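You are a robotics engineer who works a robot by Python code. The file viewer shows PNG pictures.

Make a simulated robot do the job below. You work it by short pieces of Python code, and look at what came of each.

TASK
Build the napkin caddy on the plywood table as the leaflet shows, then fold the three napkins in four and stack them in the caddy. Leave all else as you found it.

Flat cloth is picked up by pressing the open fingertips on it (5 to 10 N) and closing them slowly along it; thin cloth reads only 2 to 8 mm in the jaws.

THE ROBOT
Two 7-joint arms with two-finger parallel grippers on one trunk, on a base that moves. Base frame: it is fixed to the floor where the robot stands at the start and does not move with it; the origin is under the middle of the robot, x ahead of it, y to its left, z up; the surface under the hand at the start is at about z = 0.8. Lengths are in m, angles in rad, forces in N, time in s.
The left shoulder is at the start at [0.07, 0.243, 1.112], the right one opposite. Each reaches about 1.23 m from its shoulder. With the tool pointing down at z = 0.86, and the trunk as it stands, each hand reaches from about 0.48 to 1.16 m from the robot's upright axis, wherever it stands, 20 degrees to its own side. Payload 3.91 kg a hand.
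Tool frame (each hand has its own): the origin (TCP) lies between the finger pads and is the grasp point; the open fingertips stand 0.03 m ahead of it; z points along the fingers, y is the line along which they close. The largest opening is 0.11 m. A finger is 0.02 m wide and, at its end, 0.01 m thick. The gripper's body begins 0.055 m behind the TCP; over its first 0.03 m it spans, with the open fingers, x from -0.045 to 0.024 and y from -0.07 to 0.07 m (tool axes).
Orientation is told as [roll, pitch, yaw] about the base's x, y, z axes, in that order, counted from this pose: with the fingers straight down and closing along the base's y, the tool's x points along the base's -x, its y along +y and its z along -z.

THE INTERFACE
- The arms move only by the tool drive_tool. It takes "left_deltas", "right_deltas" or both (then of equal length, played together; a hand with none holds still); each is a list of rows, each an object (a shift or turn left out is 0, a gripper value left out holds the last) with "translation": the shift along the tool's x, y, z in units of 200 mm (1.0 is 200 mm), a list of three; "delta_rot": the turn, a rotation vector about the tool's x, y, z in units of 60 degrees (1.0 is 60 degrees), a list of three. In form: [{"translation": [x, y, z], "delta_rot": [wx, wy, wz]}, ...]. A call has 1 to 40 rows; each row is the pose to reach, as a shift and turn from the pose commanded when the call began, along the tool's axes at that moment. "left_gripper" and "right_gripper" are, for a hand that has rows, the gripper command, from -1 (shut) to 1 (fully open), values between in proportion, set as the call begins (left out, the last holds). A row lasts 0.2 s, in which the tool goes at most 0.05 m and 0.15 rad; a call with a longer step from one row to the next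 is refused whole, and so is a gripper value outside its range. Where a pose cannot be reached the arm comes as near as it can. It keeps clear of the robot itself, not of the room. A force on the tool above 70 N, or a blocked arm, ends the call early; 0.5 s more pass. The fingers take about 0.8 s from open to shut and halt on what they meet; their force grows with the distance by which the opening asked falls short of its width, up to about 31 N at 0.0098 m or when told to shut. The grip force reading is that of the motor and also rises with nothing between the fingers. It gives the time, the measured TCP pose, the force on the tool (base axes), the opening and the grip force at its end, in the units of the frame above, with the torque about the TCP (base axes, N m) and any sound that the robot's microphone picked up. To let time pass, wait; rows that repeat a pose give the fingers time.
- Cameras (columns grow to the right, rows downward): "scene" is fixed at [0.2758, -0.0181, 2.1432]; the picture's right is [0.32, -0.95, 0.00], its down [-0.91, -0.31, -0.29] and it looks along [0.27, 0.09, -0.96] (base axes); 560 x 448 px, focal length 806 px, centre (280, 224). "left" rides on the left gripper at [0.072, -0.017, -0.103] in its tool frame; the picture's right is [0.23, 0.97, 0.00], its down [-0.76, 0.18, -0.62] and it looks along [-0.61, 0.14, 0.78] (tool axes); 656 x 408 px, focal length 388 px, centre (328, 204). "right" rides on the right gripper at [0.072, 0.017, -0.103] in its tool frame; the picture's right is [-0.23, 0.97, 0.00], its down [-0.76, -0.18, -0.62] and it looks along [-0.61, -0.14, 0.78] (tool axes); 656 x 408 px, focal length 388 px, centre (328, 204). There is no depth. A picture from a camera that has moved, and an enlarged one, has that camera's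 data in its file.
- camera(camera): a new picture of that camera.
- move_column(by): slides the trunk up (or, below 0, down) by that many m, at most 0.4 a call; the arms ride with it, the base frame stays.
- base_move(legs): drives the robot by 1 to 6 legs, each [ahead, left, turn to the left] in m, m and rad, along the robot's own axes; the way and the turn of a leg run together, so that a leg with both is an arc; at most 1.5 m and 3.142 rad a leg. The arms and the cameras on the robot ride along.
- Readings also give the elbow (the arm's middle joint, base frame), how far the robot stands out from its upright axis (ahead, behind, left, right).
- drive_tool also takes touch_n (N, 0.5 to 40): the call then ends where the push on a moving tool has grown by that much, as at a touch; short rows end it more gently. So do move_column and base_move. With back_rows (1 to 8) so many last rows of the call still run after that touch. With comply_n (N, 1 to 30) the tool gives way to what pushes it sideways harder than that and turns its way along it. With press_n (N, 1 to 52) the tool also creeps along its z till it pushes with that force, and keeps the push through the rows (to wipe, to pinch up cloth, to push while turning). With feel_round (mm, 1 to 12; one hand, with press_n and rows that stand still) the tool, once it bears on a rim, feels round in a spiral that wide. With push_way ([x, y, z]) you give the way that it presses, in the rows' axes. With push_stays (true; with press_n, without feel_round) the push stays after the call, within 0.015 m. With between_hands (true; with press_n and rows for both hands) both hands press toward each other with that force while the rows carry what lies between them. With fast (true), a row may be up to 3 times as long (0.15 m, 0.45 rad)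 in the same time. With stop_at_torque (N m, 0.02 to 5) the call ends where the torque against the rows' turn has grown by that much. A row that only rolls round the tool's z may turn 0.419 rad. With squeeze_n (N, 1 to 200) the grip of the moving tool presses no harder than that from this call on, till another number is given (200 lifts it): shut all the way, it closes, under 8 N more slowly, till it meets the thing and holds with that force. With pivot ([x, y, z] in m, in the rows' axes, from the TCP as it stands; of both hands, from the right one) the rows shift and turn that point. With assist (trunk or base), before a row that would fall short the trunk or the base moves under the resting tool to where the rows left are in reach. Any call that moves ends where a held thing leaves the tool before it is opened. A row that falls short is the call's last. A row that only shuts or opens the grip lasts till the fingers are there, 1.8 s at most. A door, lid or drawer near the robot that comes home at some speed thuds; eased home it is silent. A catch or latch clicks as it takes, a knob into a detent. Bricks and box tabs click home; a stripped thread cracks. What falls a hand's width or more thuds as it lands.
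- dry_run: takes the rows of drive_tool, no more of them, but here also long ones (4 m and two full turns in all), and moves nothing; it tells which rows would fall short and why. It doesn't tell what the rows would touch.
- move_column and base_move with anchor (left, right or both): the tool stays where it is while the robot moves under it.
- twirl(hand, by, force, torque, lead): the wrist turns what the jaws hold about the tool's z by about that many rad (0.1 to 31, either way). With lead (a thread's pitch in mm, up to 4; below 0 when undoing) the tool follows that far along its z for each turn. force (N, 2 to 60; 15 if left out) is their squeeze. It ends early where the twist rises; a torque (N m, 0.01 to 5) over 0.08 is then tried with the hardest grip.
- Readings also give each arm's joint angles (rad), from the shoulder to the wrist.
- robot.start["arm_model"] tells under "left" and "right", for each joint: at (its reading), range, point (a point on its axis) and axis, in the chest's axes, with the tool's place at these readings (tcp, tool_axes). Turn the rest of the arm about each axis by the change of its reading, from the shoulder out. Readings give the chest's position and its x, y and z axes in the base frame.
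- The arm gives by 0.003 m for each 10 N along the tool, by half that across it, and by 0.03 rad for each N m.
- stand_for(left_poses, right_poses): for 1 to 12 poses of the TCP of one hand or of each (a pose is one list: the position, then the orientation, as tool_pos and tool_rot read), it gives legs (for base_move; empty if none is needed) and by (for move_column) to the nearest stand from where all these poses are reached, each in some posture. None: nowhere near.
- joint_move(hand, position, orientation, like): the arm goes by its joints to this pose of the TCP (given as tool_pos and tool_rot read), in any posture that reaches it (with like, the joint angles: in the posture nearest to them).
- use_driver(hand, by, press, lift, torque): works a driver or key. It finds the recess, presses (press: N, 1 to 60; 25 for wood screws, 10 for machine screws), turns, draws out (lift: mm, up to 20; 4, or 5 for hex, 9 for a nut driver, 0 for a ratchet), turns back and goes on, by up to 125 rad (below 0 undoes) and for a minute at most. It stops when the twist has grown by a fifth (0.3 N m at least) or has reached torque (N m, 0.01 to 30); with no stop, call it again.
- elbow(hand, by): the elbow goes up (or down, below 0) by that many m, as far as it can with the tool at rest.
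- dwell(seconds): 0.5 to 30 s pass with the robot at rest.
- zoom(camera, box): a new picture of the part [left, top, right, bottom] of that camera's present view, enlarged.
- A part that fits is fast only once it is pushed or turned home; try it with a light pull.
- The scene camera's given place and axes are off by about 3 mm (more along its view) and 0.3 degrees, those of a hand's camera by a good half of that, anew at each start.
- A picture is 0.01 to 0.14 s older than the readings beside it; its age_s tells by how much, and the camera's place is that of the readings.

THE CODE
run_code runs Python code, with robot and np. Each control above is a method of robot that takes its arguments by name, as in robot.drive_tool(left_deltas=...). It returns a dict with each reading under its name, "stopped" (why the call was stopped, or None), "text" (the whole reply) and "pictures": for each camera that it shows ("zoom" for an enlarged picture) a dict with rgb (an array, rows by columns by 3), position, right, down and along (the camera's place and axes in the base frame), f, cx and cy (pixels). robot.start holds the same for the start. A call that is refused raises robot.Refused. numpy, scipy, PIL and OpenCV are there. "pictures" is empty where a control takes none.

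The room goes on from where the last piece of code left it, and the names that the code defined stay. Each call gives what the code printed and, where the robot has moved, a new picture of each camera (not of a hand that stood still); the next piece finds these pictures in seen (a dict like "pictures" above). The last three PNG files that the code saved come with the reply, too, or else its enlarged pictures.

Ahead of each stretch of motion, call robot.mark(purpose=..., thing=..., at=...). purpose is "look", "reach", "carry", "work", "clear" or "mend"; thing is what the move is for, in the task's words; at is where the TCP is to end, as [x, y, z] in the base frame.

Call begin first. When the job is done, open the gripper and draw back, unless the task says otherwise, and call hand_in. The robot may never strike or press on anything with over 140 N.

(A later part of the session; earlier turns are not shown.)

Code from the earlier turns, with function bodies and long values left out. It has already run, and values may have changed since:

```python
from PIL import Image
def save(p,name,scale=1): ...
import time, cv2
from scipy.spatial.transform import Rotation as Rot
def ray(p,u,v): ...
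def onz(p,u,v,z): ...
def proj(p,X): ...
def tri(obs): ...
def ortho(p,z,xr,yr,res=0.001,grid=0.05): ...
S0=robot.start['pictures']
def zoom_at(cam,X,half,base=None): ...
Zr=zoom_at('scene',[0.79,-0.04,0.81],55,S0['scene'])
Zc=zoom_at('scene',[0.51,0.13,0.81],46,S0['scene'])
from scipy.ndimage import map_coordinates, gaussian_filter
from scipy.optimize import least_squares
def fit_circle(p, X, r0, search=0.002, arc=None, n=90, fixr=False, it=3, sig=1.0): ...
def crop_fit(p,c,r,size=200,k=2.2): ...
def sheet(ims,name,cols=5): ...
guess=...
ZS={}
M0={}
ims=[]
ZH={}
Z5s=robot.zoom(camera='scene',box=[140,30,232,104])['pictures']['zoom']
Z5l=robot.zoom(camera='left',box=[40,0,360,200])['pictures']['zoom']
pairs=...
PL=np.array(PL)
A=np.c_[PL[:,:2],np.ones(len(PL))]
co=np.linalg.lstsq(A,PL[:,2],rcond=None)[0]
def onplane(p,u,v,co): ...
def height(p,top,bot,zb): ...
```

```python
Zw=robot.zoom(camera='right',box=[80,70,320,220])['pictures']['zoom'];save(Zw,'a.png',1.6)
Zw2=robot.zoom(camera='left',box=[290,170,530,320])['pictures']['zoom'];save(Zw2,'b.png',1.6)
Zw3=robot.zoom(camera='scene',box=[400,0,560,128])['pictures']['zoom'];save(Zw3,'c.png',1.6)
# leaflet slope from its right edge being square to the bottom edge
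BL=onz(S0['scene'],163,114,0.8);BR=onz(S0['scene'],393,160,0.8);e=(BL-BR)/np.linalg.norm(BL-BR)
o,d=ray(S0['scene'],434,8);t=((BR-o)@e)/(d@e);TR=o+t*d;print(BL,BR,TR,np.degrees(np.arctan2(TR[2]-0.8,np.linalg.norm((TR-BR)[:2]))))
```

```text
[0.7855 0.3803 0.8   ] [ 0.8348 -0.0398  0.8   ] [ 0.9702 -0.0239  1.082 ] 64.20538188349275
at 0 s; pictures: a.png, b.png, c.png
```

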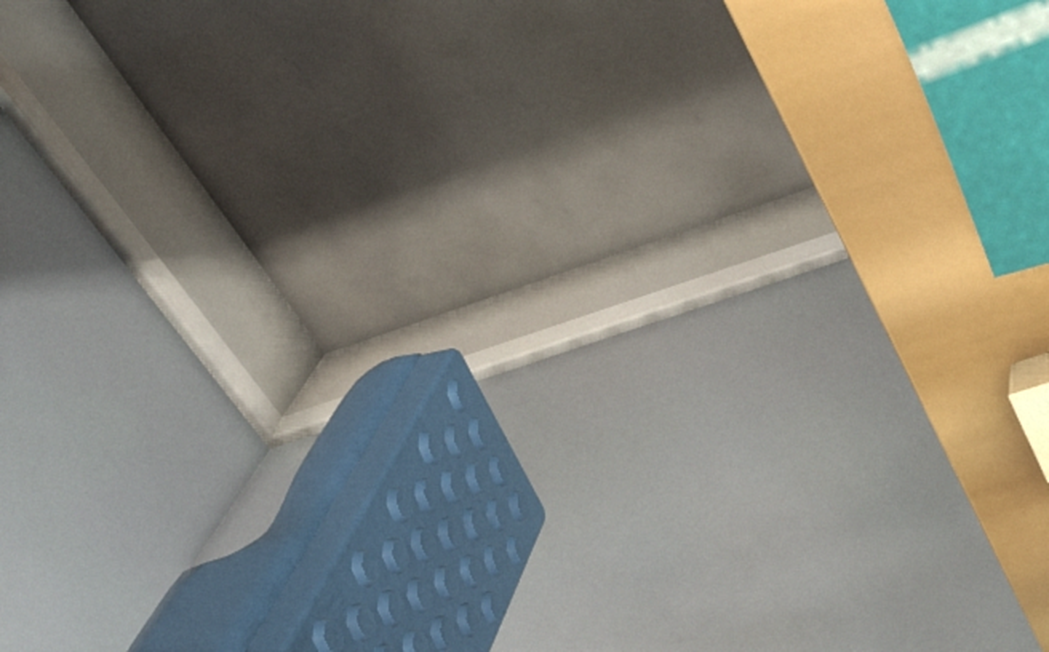

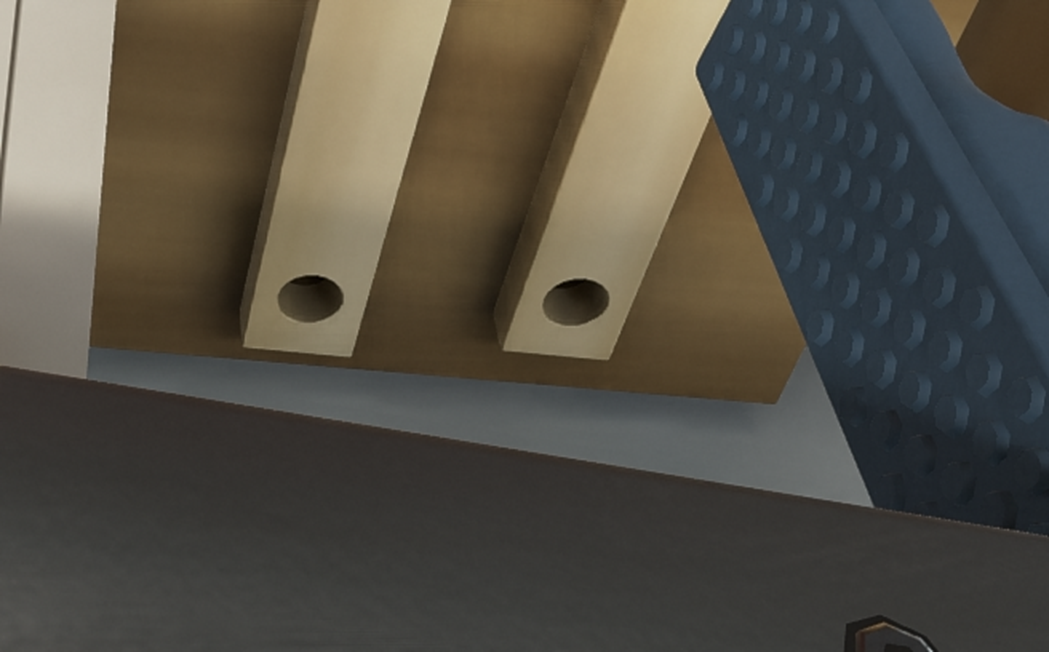

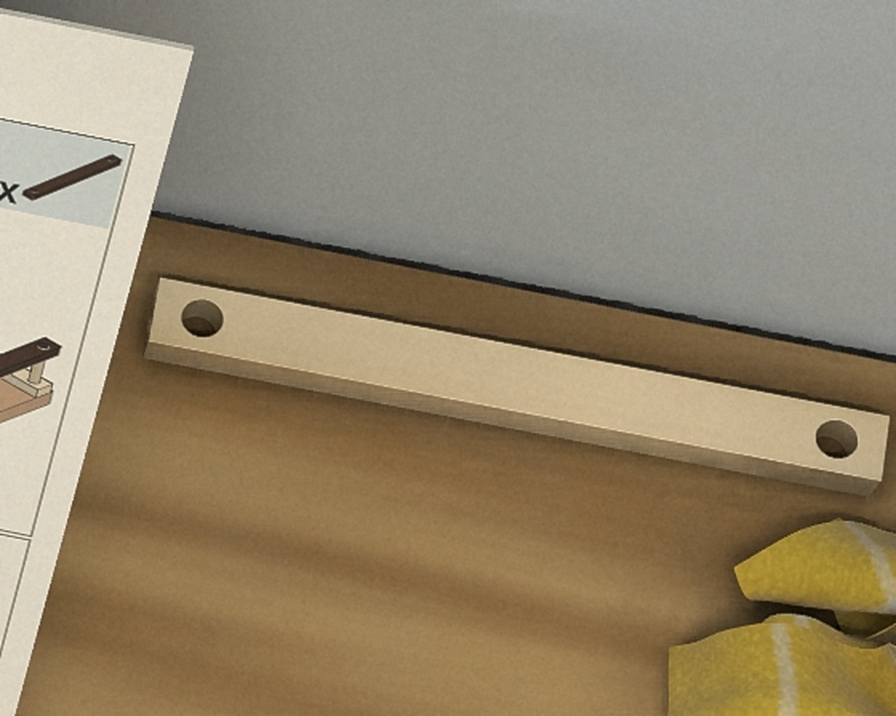

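```python
a=onz(Zw,326/1.6,353/1.6,0);b=onz(Zw,812/1.6,187/1.6,0);print(a,b,np.degrees(np.arctan2(*(a-b)[[0,1]]*[1,-1])))
TH=np.radians(6.27);ex=np.array([np.cos(TH),np.sin(TH),0]);ey=np.array([-np.sin(TH),np.cos(TH),0])
print('skirting',a@ex,b@ex,'side wall',a@ey)
# skirting height & thickness
h,_=height(Zw,(280/1.6,414/1.6),(326/1.6,353/1.6),0);print(h, onz(Zw,846/1.6,258/1.6,h)@ex, onz(Zw,837/1.6,233/1.6,h)@ex)
print('table back',onz(Zw3,152/1.6,217/1.6,0.8)@ex,onz(Zw3,890/1.6,361/1.6,0.8)@ex,onz(Zw2,776/1.6,403/1.6,0.8)@ex)
print('r2',M0['r2L']@ex,M0['r2R']@ex)
print('light slat h',height(Zw3,(877/1.6,481/1.6),(870/1.6,495/1.6),0.8))
```

```text
[ 1.1928 -1.0692  0.    ] [ 1.1492 -0.6755  0.    ] 6.322819281338092
skirting 1.0689275857182057 1.0685624128623012 side wall -1.1930630248585055
0.08555250258568925 1.0884458717843484 1.070059606815218
table back 1.0778333963938496 1.0783443256194511 1.0674121786503032
r2 1.0384927903793448 1.0402296343989215
light slat h (np.float64(0.009130637560603283), array([ 1.0655, -0.2811,  0.8   ]))
at 0 s; pictures: none, as the robot has not moved
```

```python
R0=np.diag([-1.,1,-1])
def Rm(rpy): return Rot.from_euler('xyz',rpy).as_matrix()@R0
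def rpy_of(R): return Rot.from_matrix(R@R0.T).as_euler('xyz')
ST=dict(robot.start)
def pose(h): return np.array(ST[h+'_tool_pos']),Rm(ST[h+'_tool_rot'])
def intool(p,h,u,v,axis,val):
    P,R=pose(h);o,d=ray(p,u,v);o=R.T@(o-P);d=R.T@d;return o+d*(val-o[axis])/d[axis]
Zg=robot.zoom(camera='right',box=[0,220,200,345])['pictures']['zoom'];save(Zg,'a.png',1.5)
Zg2=robot.zoom(camera='scene',box=[100,0,215,92])['pictures']['zoom'];save(Zg2,'b.png',2)
for uv in [(35,310),(645,210)]: print(intool(S0['right'],'right',*uv,0,0.024),intool(S0['right'],'right',*uv,2,-0.055))
for uv in [(184,151),(204,186),(474,90),(474,138)]: print(intool(S0['right'],'right',*uv,2,0.03))
```

```text
[ 0.024  -0.054  -0.0562] [ 0.0227 -0.0559 -0.055 ]
[ 0.024   0.0576 -0.0559] [ 0.023   0.0583 -0.055 ]
[ 0.0094 -0.0562  0.03  ]
[-0.0083 -0.0557  0.03  ]
[0.0088 0.0558 0.03  ]
[-0.011   0.0558  0.03  ]
at 0 s; pictures: a.png, b.png
```

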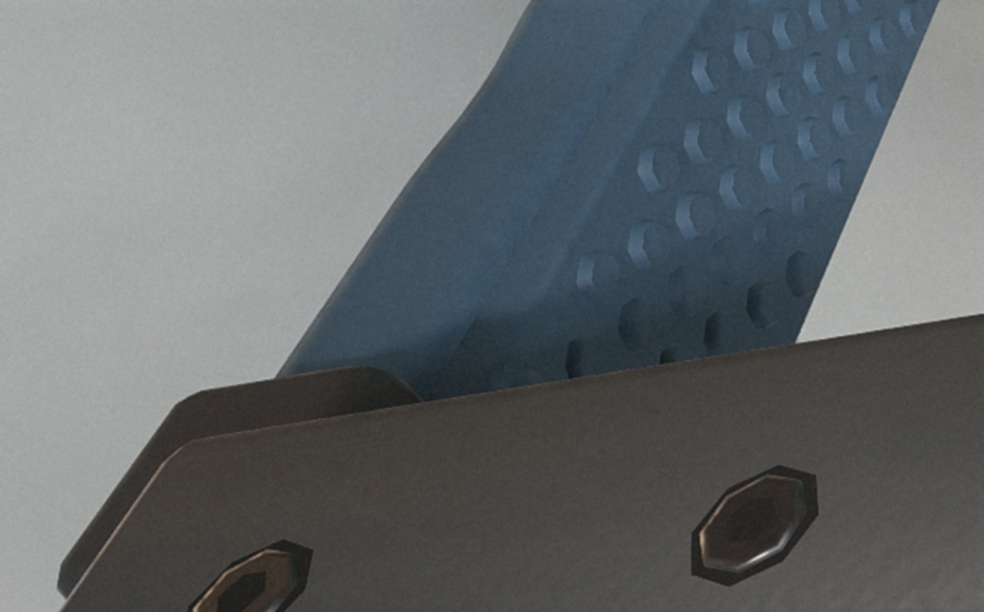

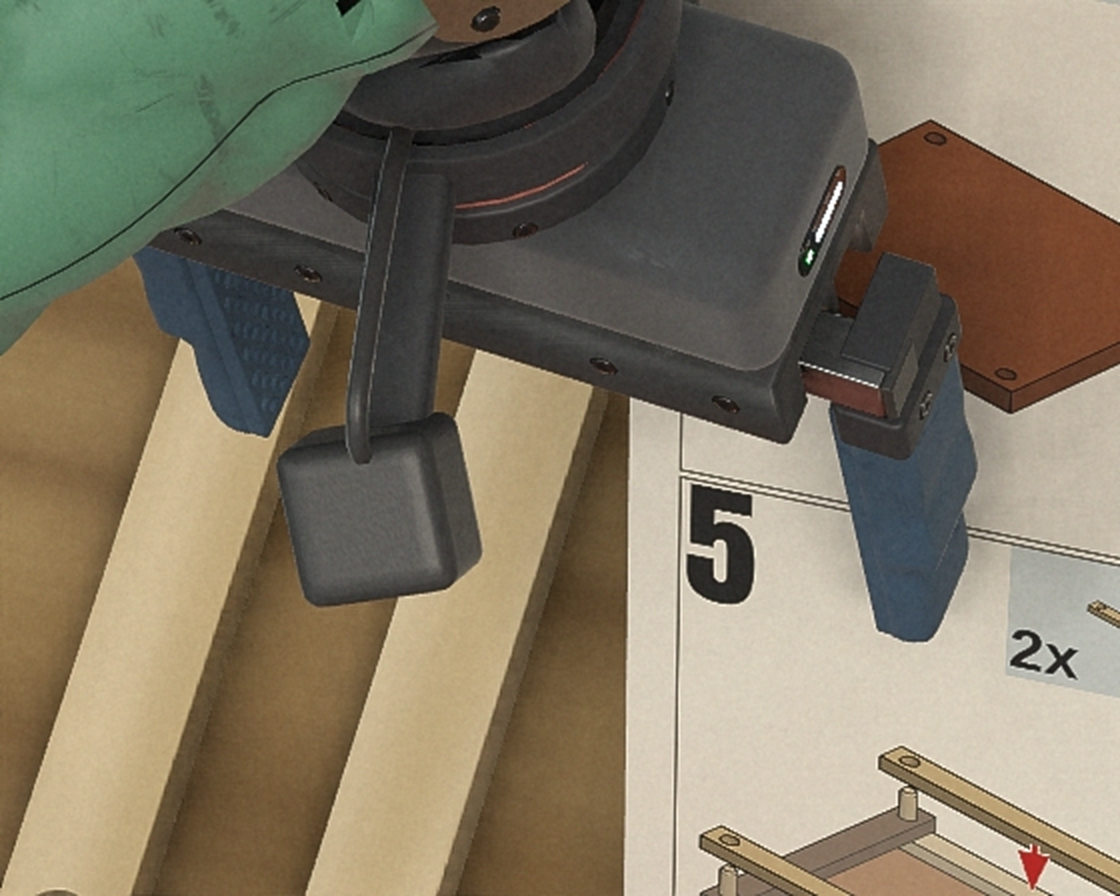

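```python
from scipy.spatial.transform import Slerp
def yawR(deg,pitch=0,roll=0): # lean given about the hand's own level axes, then yaw
    return Rot.from_euler('xyz',np.radians([roll,pitch,deg])).as_matrix()@R0
def gcmd(w): return float(np.clip(2*w/0.11-1,-1,1))
def curve(P0,Rs,wps,blend=0.04):
    pts=[np.array(P0,float)]+[np.array(w[0],float) for w in wps]
    rots=[Rs]
    for w in wps: rots.append(rots[-1] if w[1] is None else w[1])
    # dense polyline in position and in the segment parameter
    seg=[max(np.linalg.norm(pts[i+1]-pts[i]),Rot.from_matrix(rots[i].T@rots[i+1]).magnitude()/3,1e-6) for i in range(len(wps))]
    S=np.r_[0,np.cumsum(seg)];s=np.linspace(0,S[-1],800)
    P=np.stack([np.interp(s,S,[p[i] for p in pts]) for i in range(3)],-1)
    for i in range(1,len(wps)):
        b=min(blend,seg[i-1]*0.5,seg[i]*0.5)
        m=(s>S[i]-b)&(s<S[i]+b);t=((s[m]-S[i]+b)/(2*b))[:,None]
        A=pts[i]+(pts[i-1]-pts[i])*b/seg[i-1];B=pts[i]+(pts[i+1]-pts[i])*b/seg[i]
        P[m]=(1-t)**2*A+2*t*(1-t)*pts[i]+t**2*B
    Q=Slerp(S,Rot.from_matrix(np.array(rots)))(np.clip(s,0,S[-1]))
    return P,Q
def cost_of(P,Q,step,rstep):
    dp=np.linalg.norm(np.diff(P,axis=0),axis=1)/step;dr=(Q[:-1].inv()*Q[1:]).magnitude()/rstep
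    return np.r_[0,np.cumsum(np.maximum(np.maximum(dp,dr),1e-9))]
def profile(n):
    v=np.ones(n)
    if n>=4: v[0]=0.5;v[-1]=0.35;v[-2]=0.75
    elif n>=2: v[-1]=0.6
    return v
def nrows(c):
    n=1
    while profile(n).sum()<c: n+=1
    return n
def rows_for(h,wps,step=0.045,rstep=0.135,n=None,blend=0.04,start=None):
    P0,Rs=pose(h) if start is None else start
    P,Q=curve(P0,Rs,wps,blend);c=cost_of(P,Q,step,rstep)
    if n is None: n=nrows(c[-1])
    v=profile(n);u=np.cumsum(v)/v.sum()*c[-1];idx=np.interp(u,c,np.arange(len(c)))
    sl=Slerp(np.arange(len(c)),Q);rows=[]
    for i in idx:
        p=np.array([np.interp(i,np.arange(len(c)),P[:,k]) for k in range(3)]);R=sl(i).as_matrix()
        rows.append({'translation':(Rs.T@(p-P0)/0.2).tolist(),'delta_rot':(Rot.from_matrix(Rs.T@R).as_rotvec()/np.radians(60)).tolist()})
    return rows
def show(r,hands):
    s='t=%.1f stopped=%s'%(r['t'],r['stopped'])
    for h in hands:
        s+='\n %s pos %s rpy %s F %s T %s w %.4f gf %.1f q %s'%(h,r[h+'_tool_pos'],np.round(np.degrees(r[h+'_tool_rot']),1),r[h+'_ft_force'],r[h+'_torque'],r[h+'_grip_width'],r[h+'_grasp_force'],np.round(r[h+'_joint angles'],2))
    known=set(robot.start.keys())
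    ex_={k:v for k,v in r.items() if k not in known}
    if ex_: s+='\n extra '+str(ex_)
    first=r['text'].split('\n')
    oth=[l for l in first if ':' not in l or l.split(':')[0] not in r]
    if oth: s+='\n text '+' | '.join(oth)
    print(s)
def upd(r,hands=('left','right'),quiet=False):
    ST.update({k:v for k,v in r.items() if k not in('pictures',)})
    if not quiet: show(r,hands)
    return r
def go(h,wps,w=None,step=0.045,rstep=0.135,blend=0.04,hold=0,quiet=False,**kw):
    rows=rows_for(h,wps,step,rstep,blend=blend);rows+= [rows[-1]]*hold
    a={h+'_deltas':rows}
    if w is not None: a[h+'_gripper']=gcmd(w)
    return upd(robot.drive_tool(**a,**kw),[h],quiet)
def go2(wl,wr,gl=None,gr=None,step=0.045,rstep=0.135,blend=0.04,hold=0,quiet=False,**kw):
    n=max(len(rows_for('left',wl,step,rstep,blend=blend)),len(rows_for('right',wr,step,rstep,blend=blend)))
    L=rows_for('left',wl,step,rstep,n,blend);Rr=rows_for('right',wr,step,rstep,n,blend)
    a={'left_deltas':L+[L[-1]]*hold,'right_deltas':Rr+[Rr[-1]]*hold}
    if gl is not None:a['left_gripper']=gcmd(gl)
    if gr is not None:a['right_gripper']=gcmd(gr)
    return upd(robot.drive_tool(**a,**kw),['left','right'],quiet)
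def dry(h,wps,**k):
    r=robot.dry_run(**{h+'_deltas':rows_for(h,wps,**k)});print(r['text'])
def grip(h,w,n=1,quiet=False,**kw):
    return upd(robot.drive_tool(**{h+'_deltas':[{}]*n,h+'_gripper':gcmd(w)},**kw),[h],quiet)
def cam(c): return robot.camera(camera=c)['pictures'][c]
RT=yawR(6.27)
robot.mark(purpose='reach',thing='peg',at=[0.797,-0.104,0.86])
r=go('right',[((0.725,-0.11,0.975),RT)],w=0.06)
```

```text
t=2.8 stopped=None
 right pos [0.7242, -0.1089, 0.976] rpy [-0.1 -0.1  6.1] F [0.1, 0.0, -0.2] T [-0.01, 0.02, 0.0] w 0.0602 gf 0.0 q [ 1.54  0.7  -1.4   1.92 -1.56  1.72 -2.03]
 extra {"right joints allow a turn about the tool's z of": [5.061, -0.873]}
at 3 s; pictures: scene, right
```

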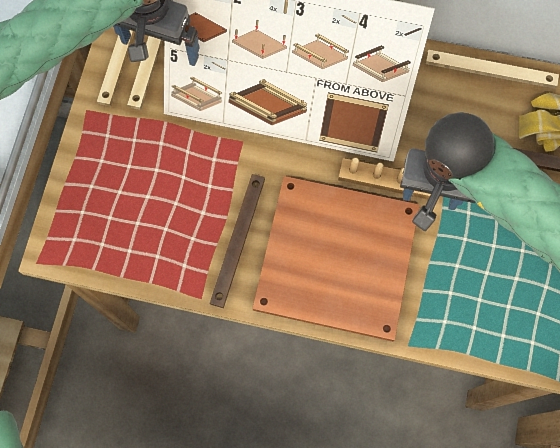

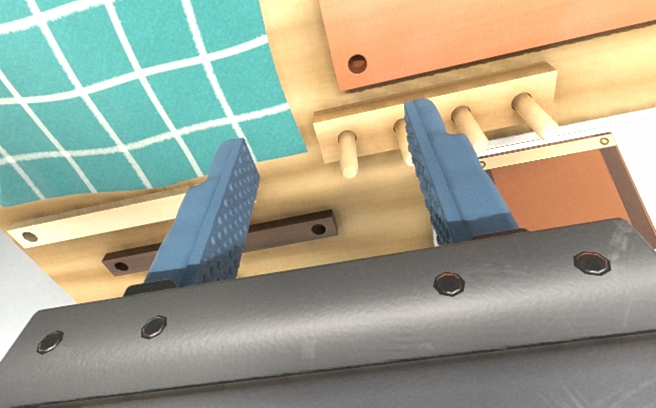

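```python
OBS=[]  # (cam, name, pose id, picture geometry, u, v, weight)
def geom(p): return {k:(np.array(v) if isinstance(v,(list,np.ndarray)) else v) for k,v in p.items() if k!='rgb'}
CAL={c:np.zeros(6) for c in ('scene','left','right')}
def corr(p,c,x=None):
    x=CAL[c] if x is None else x
    B=np.stack([p['right'],p['down'],p['along']],1);U,_,Vt=np.linalg.svd(B);B=U@Vt
    q=dict(p);q['position']=np.array(p['position'])+B@x[:3];B2=B@Rot.from_rotvec(x[3:]).as_matrix()
    q['right'],q['down'],q['along']=B2.T;return q
def addobs(c,name,p,uv,sig=1.0): OBS.append((c,name,(c,tuple(np.round(p['position'],4))),geom(p),np.array(uv,float),sig))
for k in ZS: addobs('scene',k,ZS[k],proj(ZS[k],M0[k]))
for k in ZH: addobs('right' if k[0] in 'rd' else 'left',k,ZH[k],proj(ZH[k],M0[k+'_h']))
def meas(c,items,base=None,name='a.png',half=55,add=True):
    # items: name, guess X, radius
    base=cam(c) if base is None else base;ims=[];out={}
    for it in items:
        k,X,r0=it[:3];kw=dict(it[3]) if len(it)>3 else {}
        dist=np.linalg.norm(np.array(X)-base['position']);hf=max(46 if c=='scene' else 55,2.0*r0/dist*base['f']*1.6)
        Z=zoom_at(c,X,hf,corr(base,c));Zc_=corr(Z,c)
        kw.setdefault('search',0.002);kw.setdefault('sig',1.0 if c=='scene' else 2.0)
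        cc,r,e,_=fit_circle(Zc_,X,r0,**kw);out[k]=cc
        print(k,cc,'d %.2f e %.3f'%(r*2000,e));ims.append(crop_fit(Zc_,cc,r,240))
        if add: addobs(c,k,Z,proj(Zc_,cc))
    sheet(ims,name,min(5,len(ims)));return out
V1=cam('right')
o=meas('right',[('bFR',onz(V1,358,64,0.816),0.0066),('d2L',onz(V1,318,230,0.81),0.0069),('d2R',onz(V1,122,267,0.81),0.0069),('r1R',onz(V1,30,237,0.81),0.0069)],V1)
Zp=robot.zoom(camera='right',box=[295,110,405,190])['pictures']['zoom'];save(Zp,'b.png',1.5)
Zp2=robot.zoom(camera='right',box=[430,60,590,160])['pictures']['zoom'];save(Zp2,'c.png',1.5)
```

```text
bFR [ 0.7406 -0.0907  0.816 ] d 13.15 e 0.030
d2L [ 0.8923 -0.1383  0.81  ] d 13.53 e 0.058
d2R [ 0.9188 -0.3455  0.81  ] d 13.42 e 0.071
r1R [ 0.8683 -0.4135  0.81  ] d 13.58 e 0.066
at 3 s; pictures: a.png, b.png, c.png
```

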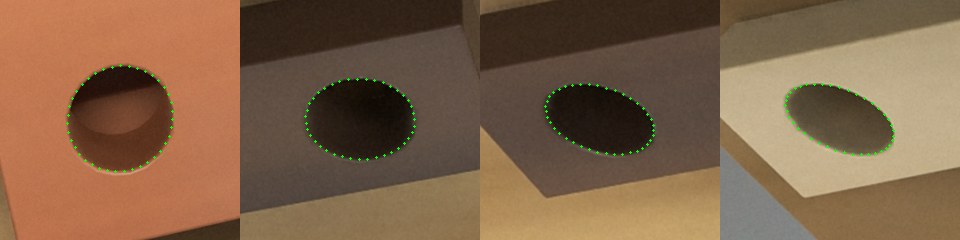

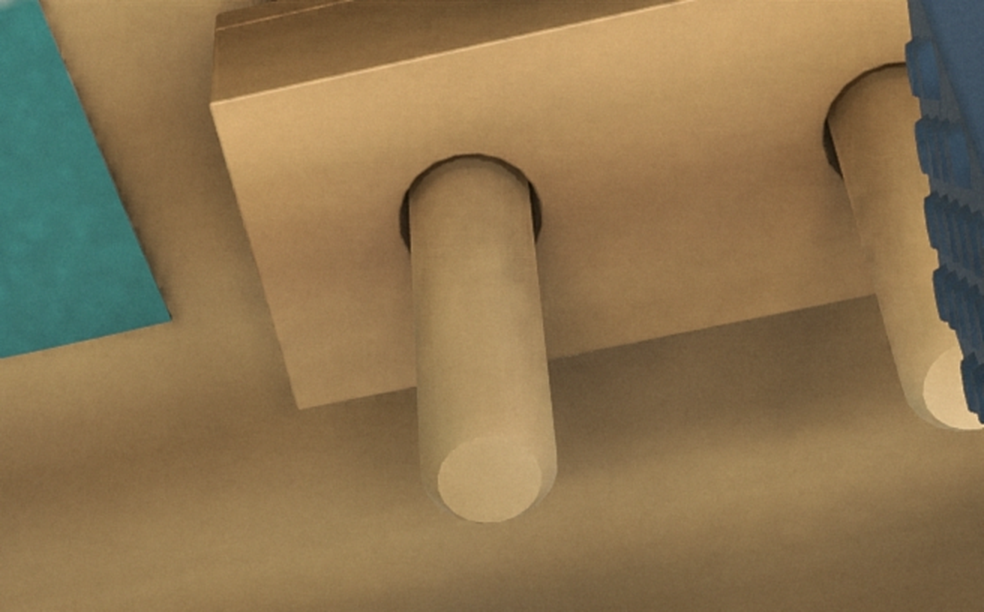

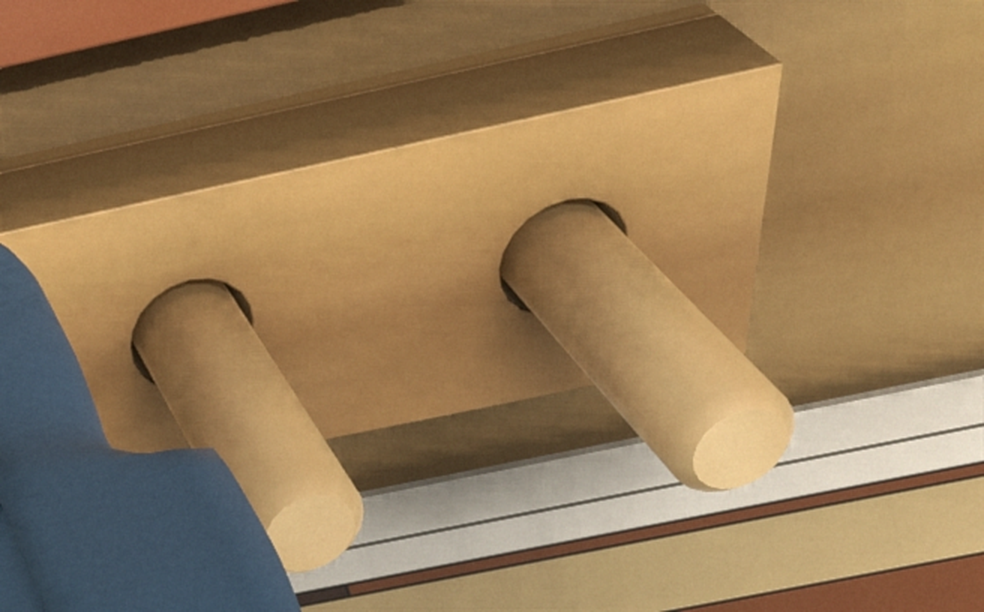

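```python
for k,uv in dict(P1=(240,236),P2=(489,289),P3=(739,340),P4=(990,391)).items():
    X=onz(Zr,uv[0]/2,uv[1]/2,0.864);c,r_,e,_=fit_circle(Zr,X,0.0044,0.0006,sig=0.8);print(k,c,r_*2000,e,proj(Zr,c)*2);addobs('scene',k,Zr,proj(Zr,c),1.5)
for k,uv in dict(kNL=(69,406),kNR=(1052,611),kFR=(1085,417)).items(): addobs('scene',k,Zr,np.array(uv)/2,1.5)
for k,Z,uv in [('kNR',Zp,(211,103)),('kFR',Zp,(300,409)),('P4',Zp,(490,478)),('kNL',Zp2,(780,63)),('P1',Zp2,(743,447)),('P2',Zp2,(314,530))]: addobs('right',k,Z,np.array(uv)/1.5,1.5)
PTS={}
def BA(verbose=True):
    names=sorted({o[1] for o in OBS});poses=sorted({o[2] for o in OBS if o[0]!='scene'});cams=['scene','left','right']
    zg=lambda k:{'b':0.816,'k':0.818,'P':0.864,'T':0.866}.get(k[0],0.81)
    X0=[]
    for k in names:
        o=[o for o in OBS if o[1]==k][0];X0.append(PTS[k] if k in PTS else onz(o[3],*o[4],zg(k)))
    x0=np.r_[np.concatenate([CAL[c] for c in cams]),np.zeros(6*len(poses)),np.ravel(X0),0.8,0.209]
    ip=18;ix=18+6*len(poses)
    def f(x):
        res=[];P=dict(zip(names,x[ix:-2].reshape(-1,3)));zt,Ls=x[-2:]
        for c,k,pid,p,uv,sg in OBS:
            d=x[6*cams.index(c):6*cams.index(c)+6]
            if c!='scene': j=poses.index(pid);d=d+x[ip+6*j:ip+6*j+6]
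            q=corr(p,c,d);dist=np.linalg.norm(P[k]-q['position'])
            res+=list((proj(q,P[k])-uv)/q['f']*dist/(0.00012*sg))
        res+=list(x[0:6]/[.003,.003,.005,.005,.005,.005])+list(x[6:12]/[.0015,.0015,.002,.003,.003,.003])+list(x[12:18]/[.0015,.0015,.002,.003,.003,.003])
        res+=list((x[ip:ix].reshape(-1,6)/[.0004,.0004,.0004,.0008,.0008,.0008]).ravel())
        for k in names:
            if k[0] in 'dlr' and len(k)==3: res.append((P[k][2]-zt-0.0098)/0.0003)
        for g in 'bkPT':
            ks=[k for k in names if k[0]==g]
            for k in ks[1:]: res.append((P[k][2]-P[ks[0]][2])/0.0002)
        res.append((P['bFR'][2]-zt-0.0155)/0.001)
        for a,b in [('bFL','bFR'),('bNL','bNR'),('bFL','bNL'),('bFR','bNR'),('d1F','d1N'),('r2L','r2R'),('r1L','r1R'),('d2L','d2R'),('l1N','l1F'),('l2N','l2F')]:
            res.append((np.linalg.norm(P[a]-P[b])-Ls)/0.0002)
        res.append((zt-ZT[0])/ZT[1])
        return np.array(res)
    sol=least_squares(f,x0,loss='soft_l1',f_scale=2,x_scale=0.001,max_nfev=40)
    x=sol.x
    for i,c in enumerate(cams): CAL[c]=x[6*i:6*i+6].copy()
    PTS.update(dict(zip(names,x[ix:-2].reshape(-1,3))))
    if verbose:
        print('cost',sol.cost,'table z',x[-2],'spacing',x[-1]);[print(c,CAL[c]*1000) for c in cams]
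        rr=f(x)[:2*len(OBS)].reshape(-1,2);print('worst',[(OBS[i][0],OBS[i][1],np.round(rr[i],1)) for i in np.argsort(-np.abs(rr).max(1))[:4]])
        print({k:np.round(v,4).tolist() for k,v in PTS.items()})
    return x
ZT=[0.8,0.01]
t0=time.time();x=BA();print(time.time()-t0)
```

```text
P1 [0.7868 0.0212 0.864 ] 9.079418009696454 0.0489756541859359 [239.46   239.5244]
P2 [ 0.7914 -0.0207  0.864 ] 9.074782822095223 0.06897119644766253 [488.6434 291.446 ]
P3 [ 0.796  -0.0627  0.864 ] 9.048580820758632 0.06311914614897404 [738.752  343.0452]
P4 [ 0.8006 -0.1046  0.864 ] 9.068621875842949 0.053220417333582404 [989.7994 395.2731]
cost 2.2929468409583587 table z 0.8012198700747574 spacing 0.20802513231555186
scene [-1.6105  1.4317  2.5259 -2.9077 -0.5167 -1.9146]
left [-0.0334  0.3424 -0.0647 -0.4868 -0.0525 -0.0964]
right [-0.2591  0.2021  0.1858  1.4199 -0.6806 -0.4021]
worst [('scene', 'P2', array([-0.8,  0.4])), ('right', 'P2', array([-0.5,  0.5])), ('right', 'bFR', array([ 0.1, -0.4])), ('scene', 'bFR', array([ 0.2, -0.3]))]
{'P1': [0.7796, 0.022, 0.8659], 'P2': [0.7841, -0.0196, 0.866], 'P3': [0.789, -0.0614, 0.8659], 'P4': [0.7936, -0.1032, 0.8659], 'bFL': [0.717, 0.1156, 0.8167], 'bFR': [0.7402, -0.0911, 0.8167], 'bNL': [0.5103, 0.0925, 0.8167], 'bNR': [0.5334, -0.1142, 0.8167], 'd1F': [0.7033, 0.1753, 0.811], 'd1N': [0.4954, 0.1667, 0.811], 'd2L': [0.8909, -0.1385, 0.811], 'd2R': [0.9173, -0.3448, 0.811], 'kFR': [0.8144, -0.1228, 0.8188], 'kNL': [0.7599, 0.0419, 0.8188], 'kNR': [0.7788, -0.1269, 0.8188], 'l1F': [0.9827, 0.5076, 0.811], 'l1N': [0.7756, 0.4882, 0.811], 'l2F': [0.9944, 0.4528, 0.811], 'l2N': [0.7872, 0.4337, 0.811], 'r1L': [0.8419, -0.2062, 0.811], 'r1R': [0.8672, -0.4127, 0.811], 'r2L': [1.0428, -0.0551, 0.811], 'r2R': [1.0677, -0.2616, 0.811]}
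1.823340654373169
at 3 s; pictures: none, as the robot has not moved
```

```python
P=PTS['P4']
r=go('right',[((P[0],P[1],0.925),RT),((P[0],P[1],0.862),RT)],w=0.028,step=0.03,blend=0.025)
V2=cam('right')
Zq=robot.zoom(camera='right',box=[220,60,440,200])['pictures']['zoom'];save(Zq,'a.png',1.5)
```

```text
t=5.1 stopped=stopped in row 6 (right hand): the arm was blocked (forearm on something outside); the commanded pose is now the measured one
 right pos [0.7917, -0.1042, 0.9118] rpy [-0.2  0.2  6.6] F [-0.2, 0.1, -0.4] T [-0.01, -0.02, 0.0] w 0.0282 gf 0.1 q [ 1.53  0.64 -1.51  1.75 -1.6   1.61 -2.15]
 extra {"right joints allow a turn about the tool's z of": [5.061, -0.698], 'the right forearm leant on something, up to 27 N': '', 'stops so far': 1, 'stopped in row 6 (right hand)': 'the arm was blocked (forearm on something outside); the commanded pose is now the measured one'}
 text the right forearm leant on something, up to 27 N
at 5 s; pictures: scene, right, a.png
```

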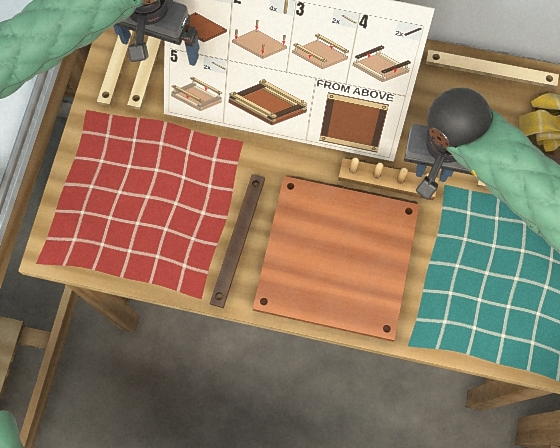

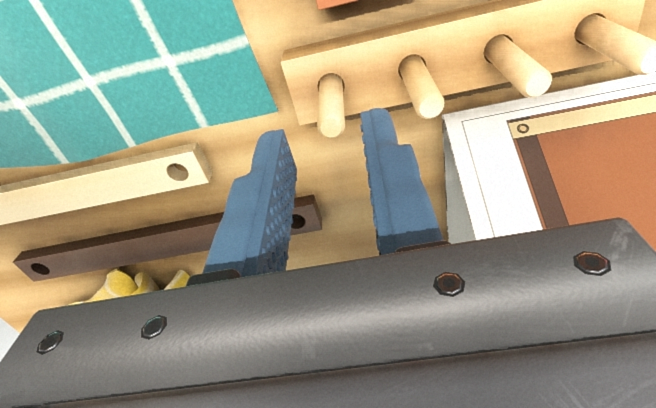

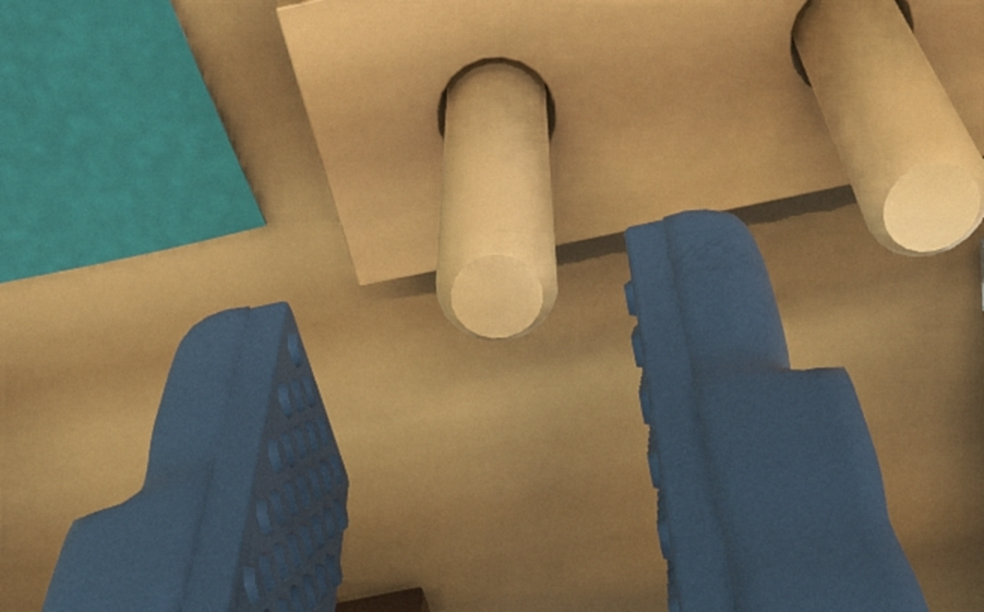

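```python
print(r['text'])
AM=robot.start['arm_model']
def fk(h,q=None,chest=None):
    m=AM[h];q=np.array(ST[h+'_joint angles']) if q is None else q
    pts=np.array(m['point']+[m['tcp']]);ax=np.array(m['axis']);Rt=np.array(m['tool_axes']).T
    for i in range(7):
        Rr=Rot.from_rotvec(ax[i]/np.linalg.norm(ax[i])*(q[i]-m['at'][i])).as_matrix()
        pts[i+1:]=(pts[i+1:]-pts[i])@Rr.T+pts[i];ax[i+1:]=ax[i+1:]@Rr.T;Rt=Rr@Rt
    C=np.array(ST['chest axes']).T;c0=np.array(ST['chest position'])
    return pts@C.T+c0,C@Rt
print(fk('right')[0])
Sc=cam('scene');print(proj(Sc,fk('right')[0]))
save(robot.zoom(camera='scene',box=[360,288,560,448])['pictures']['zoom'],'a.png',2)
save(robot.zoom(camera='scene',box=[380,60,560,300])['pictures']['zoom'],'b.png',2)
save(robot.zoom(camera='scene',box=[0,248,250,448])['pictures']['zoom'],'c.png',1.5)
```

```text
t: 5.1
left_tool_pos: [0.834, 0.3865, 0.9643]
left_tool_rot: [0.0, 0.002, -0.002]
left_ft_force: [0.1, 0.1, -0.7]
left_torque: [0.0, 0.02, 0.01]
left_grip_width: 0.11
left_grasp_force: 0.0
left_joint angles: [1.524, 0.955, -1.396, 1.63, 1.545, -1.703, 0.668]
left_elbow: [0.412, 0.663, 1.096]
right_tool_pos: [0.7917, -0.1042, 0.9118]
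right_tool_rot: [-0.004, 0.003, 0.115]
right_ft_force: [-0.2, 0.1, -0.4]
right_torque: [-0.01, -0.02, 0.0]
right_grip_width: 0.0282
right_grasp_force: 0.1
right_joint angles: [1.529, 0.639, -1.508, 1.751, -1.604, 1.613, -2.149]
right_elbow: [0.526, -0.535, 1.09]
right joints allow a turn about the tool's z of: [5.061, -0.698]
the right forearm leant on something, up to 27 N
trunk travel left (down, up): [-0.551, 0.389]
robot x, y, heading: [0.0025, 0.001, -0.001]
stands out: [0.89, 0.27, 0.75, 0.62]
chest position: [0.0113, 0.0019, 1.1054]
chest axes: [[0.9999, 0.0001, -0.0103], [-0.0001, 1.0, -0.0016], [0.0103, 0.0016, 0.9999]]
stops so far: 1
stopped in row 6 (right hand): the arm was blocked (forearm on something outside); the commanded pose is now the measured one
[[ 0.0707 -0.1537  1.1064]
 [ 0.0707 -0.2404  1.1066]
 [ 0.2008 -0.3371  1.1011]
 [ 0.5266 -0.5331  1.09  ]
 [ 0.6307 -0.4066  1.0956]
 [ 0.7814 -0.1027  1.1096]
 [ 0.7818 -0.1029  1.0546]
 [ 0.7825 -0.1035  0.9196]]
[[334.0679 682.6401]
 [406.7527 710.3306]
 [516.1585 620.6641]
 [725.5143 408.1625]
 [645.736  299.6545]
 [455.4424 126.7348]
 [447.7987 141.8314]
 [431.5656 173.731 ]]
at 5 s; pictures: a.png, b.png, c.png
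```

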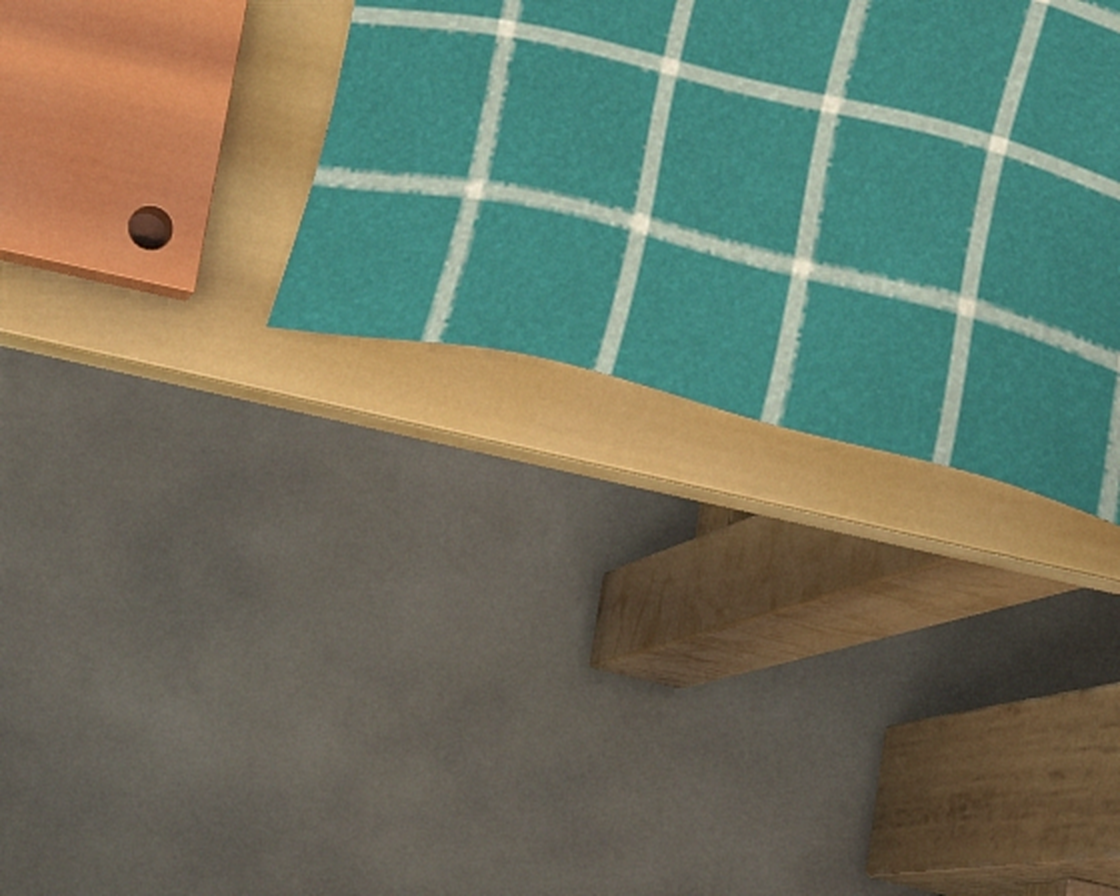

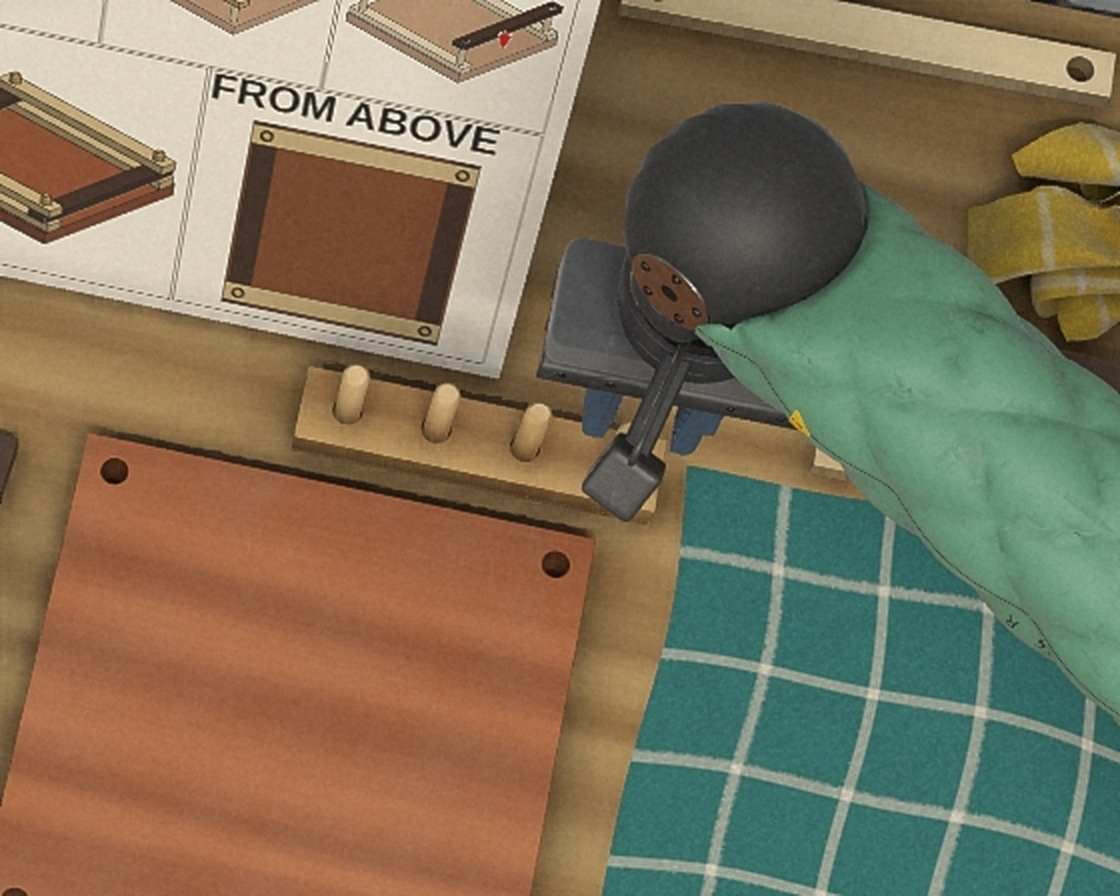

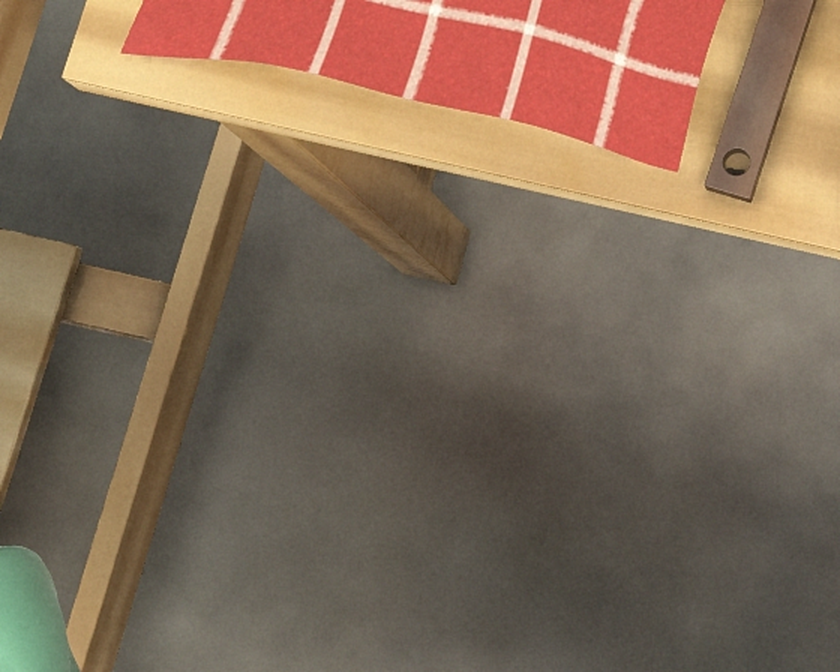

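```python
Za=robot.zoom(camera='scene',box=[468,374,560,448])['pictures']['zoom'];save(Za,'a.png',1.5)
Zl=robot.zoom(camera='scene',box=[360,288,560,448])['pictures']['zoom']
for uv in [(886,729),(868,878),(905,895),(604,573),(592,667),(680,687)]: print(uv,onz(Zl,uv[0]/2,uv[1]/2,0))
A=onz(Zl,886/2,729/2,0)
for z in (0.2,0.3,0.4,0.6,1.0): print(z,proj(Zl,A+[0,0,z])*2)
save(robot.zoom(camera='scene',box=[0,0,200,448])['pictures']['zoom'],'b.png',2)
save(robot.zoom(camera='left',box=[400,0,656,300])['pictures']['zoom'],'c.png',1.5)
```

```text
(886, 729) [ 0.5872 -0.5631  0.    ]
(868, 878) [ 0.5199 -0.5715  0.    ]
(905, 895) [ 0.518  -0.5893  0.    ]
(604, 573) [ 0.6137 -0.4214  0.    ]
(592, 667) [ 0.5704 -0.4273  0.    ]
(680, 687) [ 0.5748 -0.4682  0.    ]
0.2 [1021.1766  702.3522]
0.3 [1099.3769  686.6762]
0.4 [1186.37    669.2376]
0.6 [1393.4181  627.7328]
1.0 [2018.2975  502.4696]
at 5 s; pictures: a.png, b.png, c.png
```

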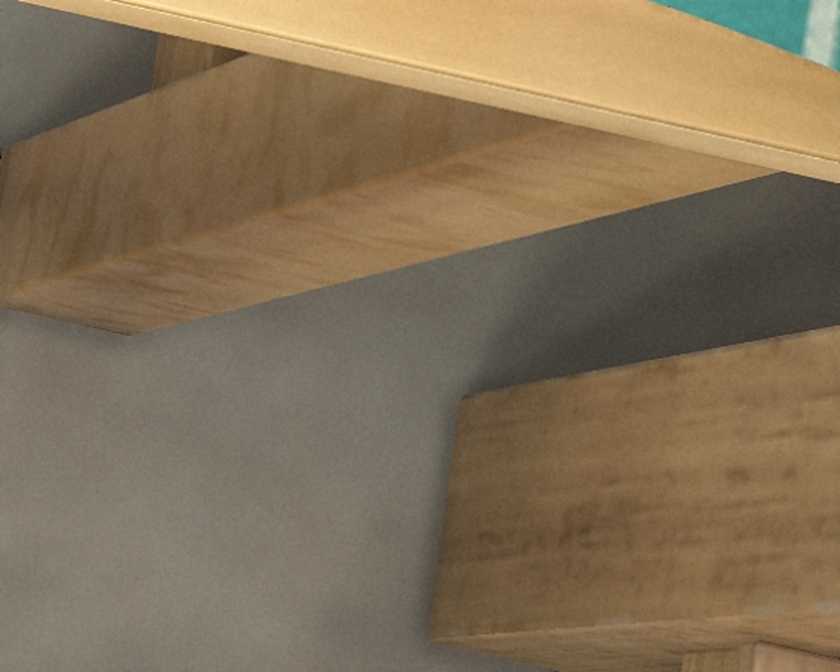

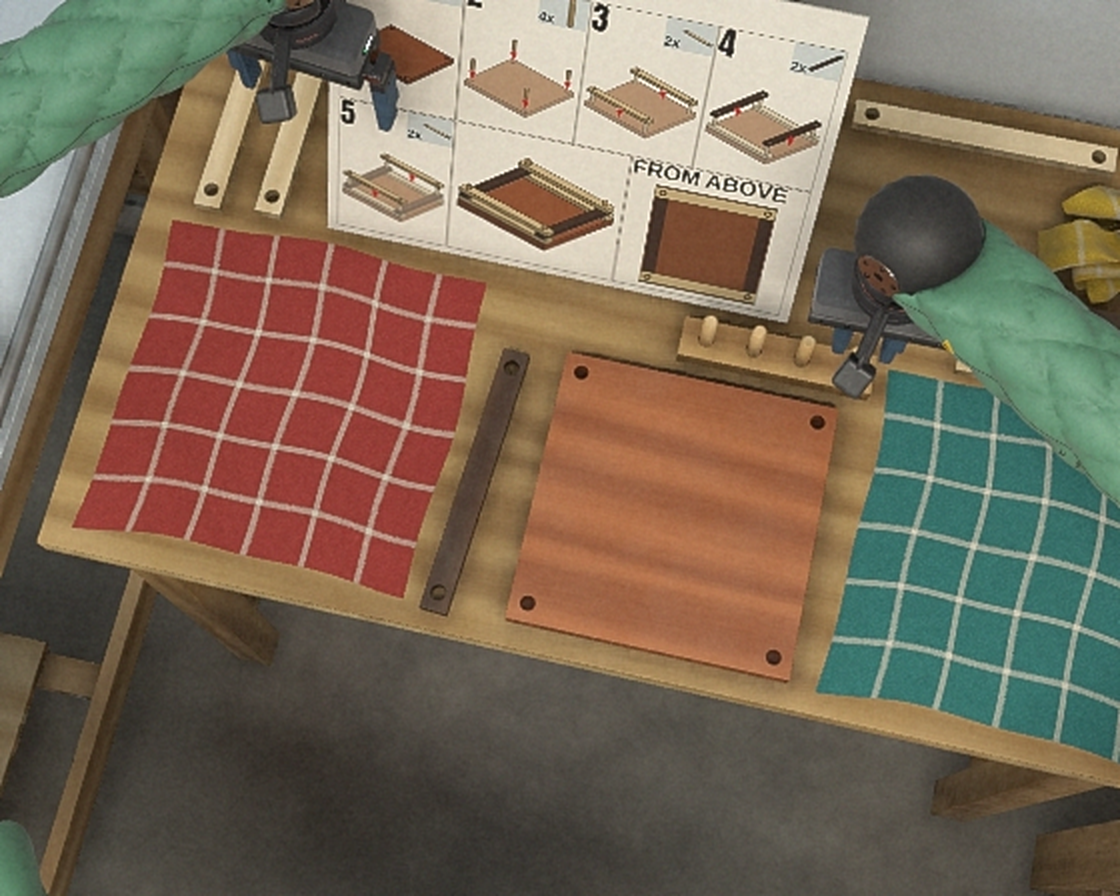

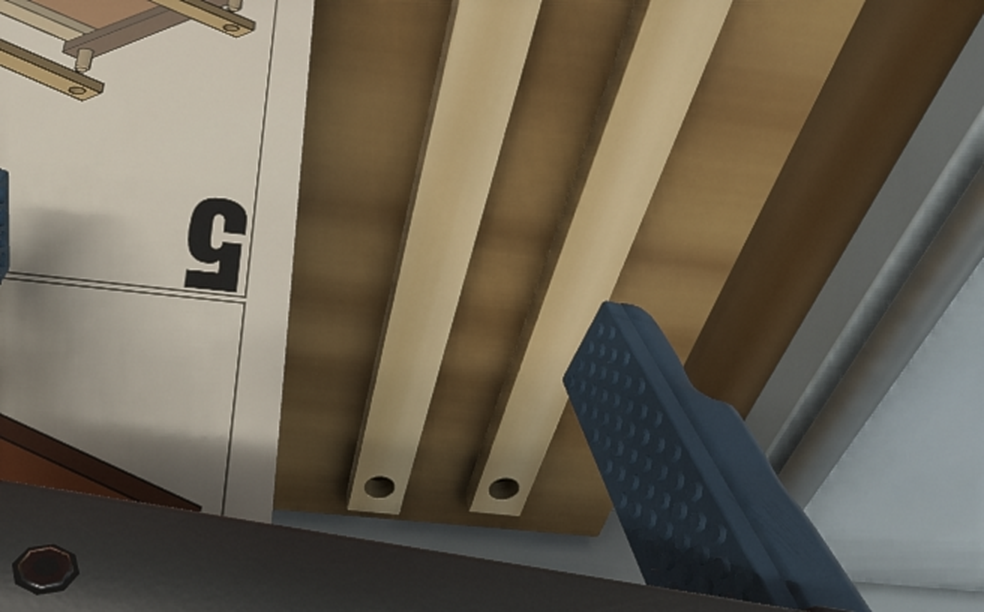

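```python
robot.mark(purpose='mend',thing='right elbow clear of the furniture beside the table',at=list(ST['right_tool_pos']))
r=upd(robot.move_column(by=0.16,anchor='right'))
print(r['right_elbow'],r['left_elbow'],r['chest position'],r['trunk travel left (down, up)'])
```

```text
t=8.2 stopped=None
 left pos [0.8342, 0.3863, 1.1233] rpy [ 0.   0.1 -0.1] F [-0.1, 0.0, -0.1] T [0.02, -0.01, -0.01] w 0.1100 gf 0.0 q [ 1.52  0.96 -1.39  1.64  1.54 -1.7   0.67]
 right pos [0.7917, -0.1039, 0.9109] rpy [-0.2  0.2  6.6] F [0.0, 0.0, -0.2] T [0.0, -0.01, 0.0] w 0.0282 gf 0.0 q [ 1.37  0.62 -1.6   1.7  -1.76  1.45 -2.16]
 extra {'stops so far': 1}
[0.521, -0.528, 1.176] [0.411, 0.664, 1.257] [0.0133, 0.0021, 1.268] [-0.711, 0.229]
at 8 s; pictures: scene, left
```

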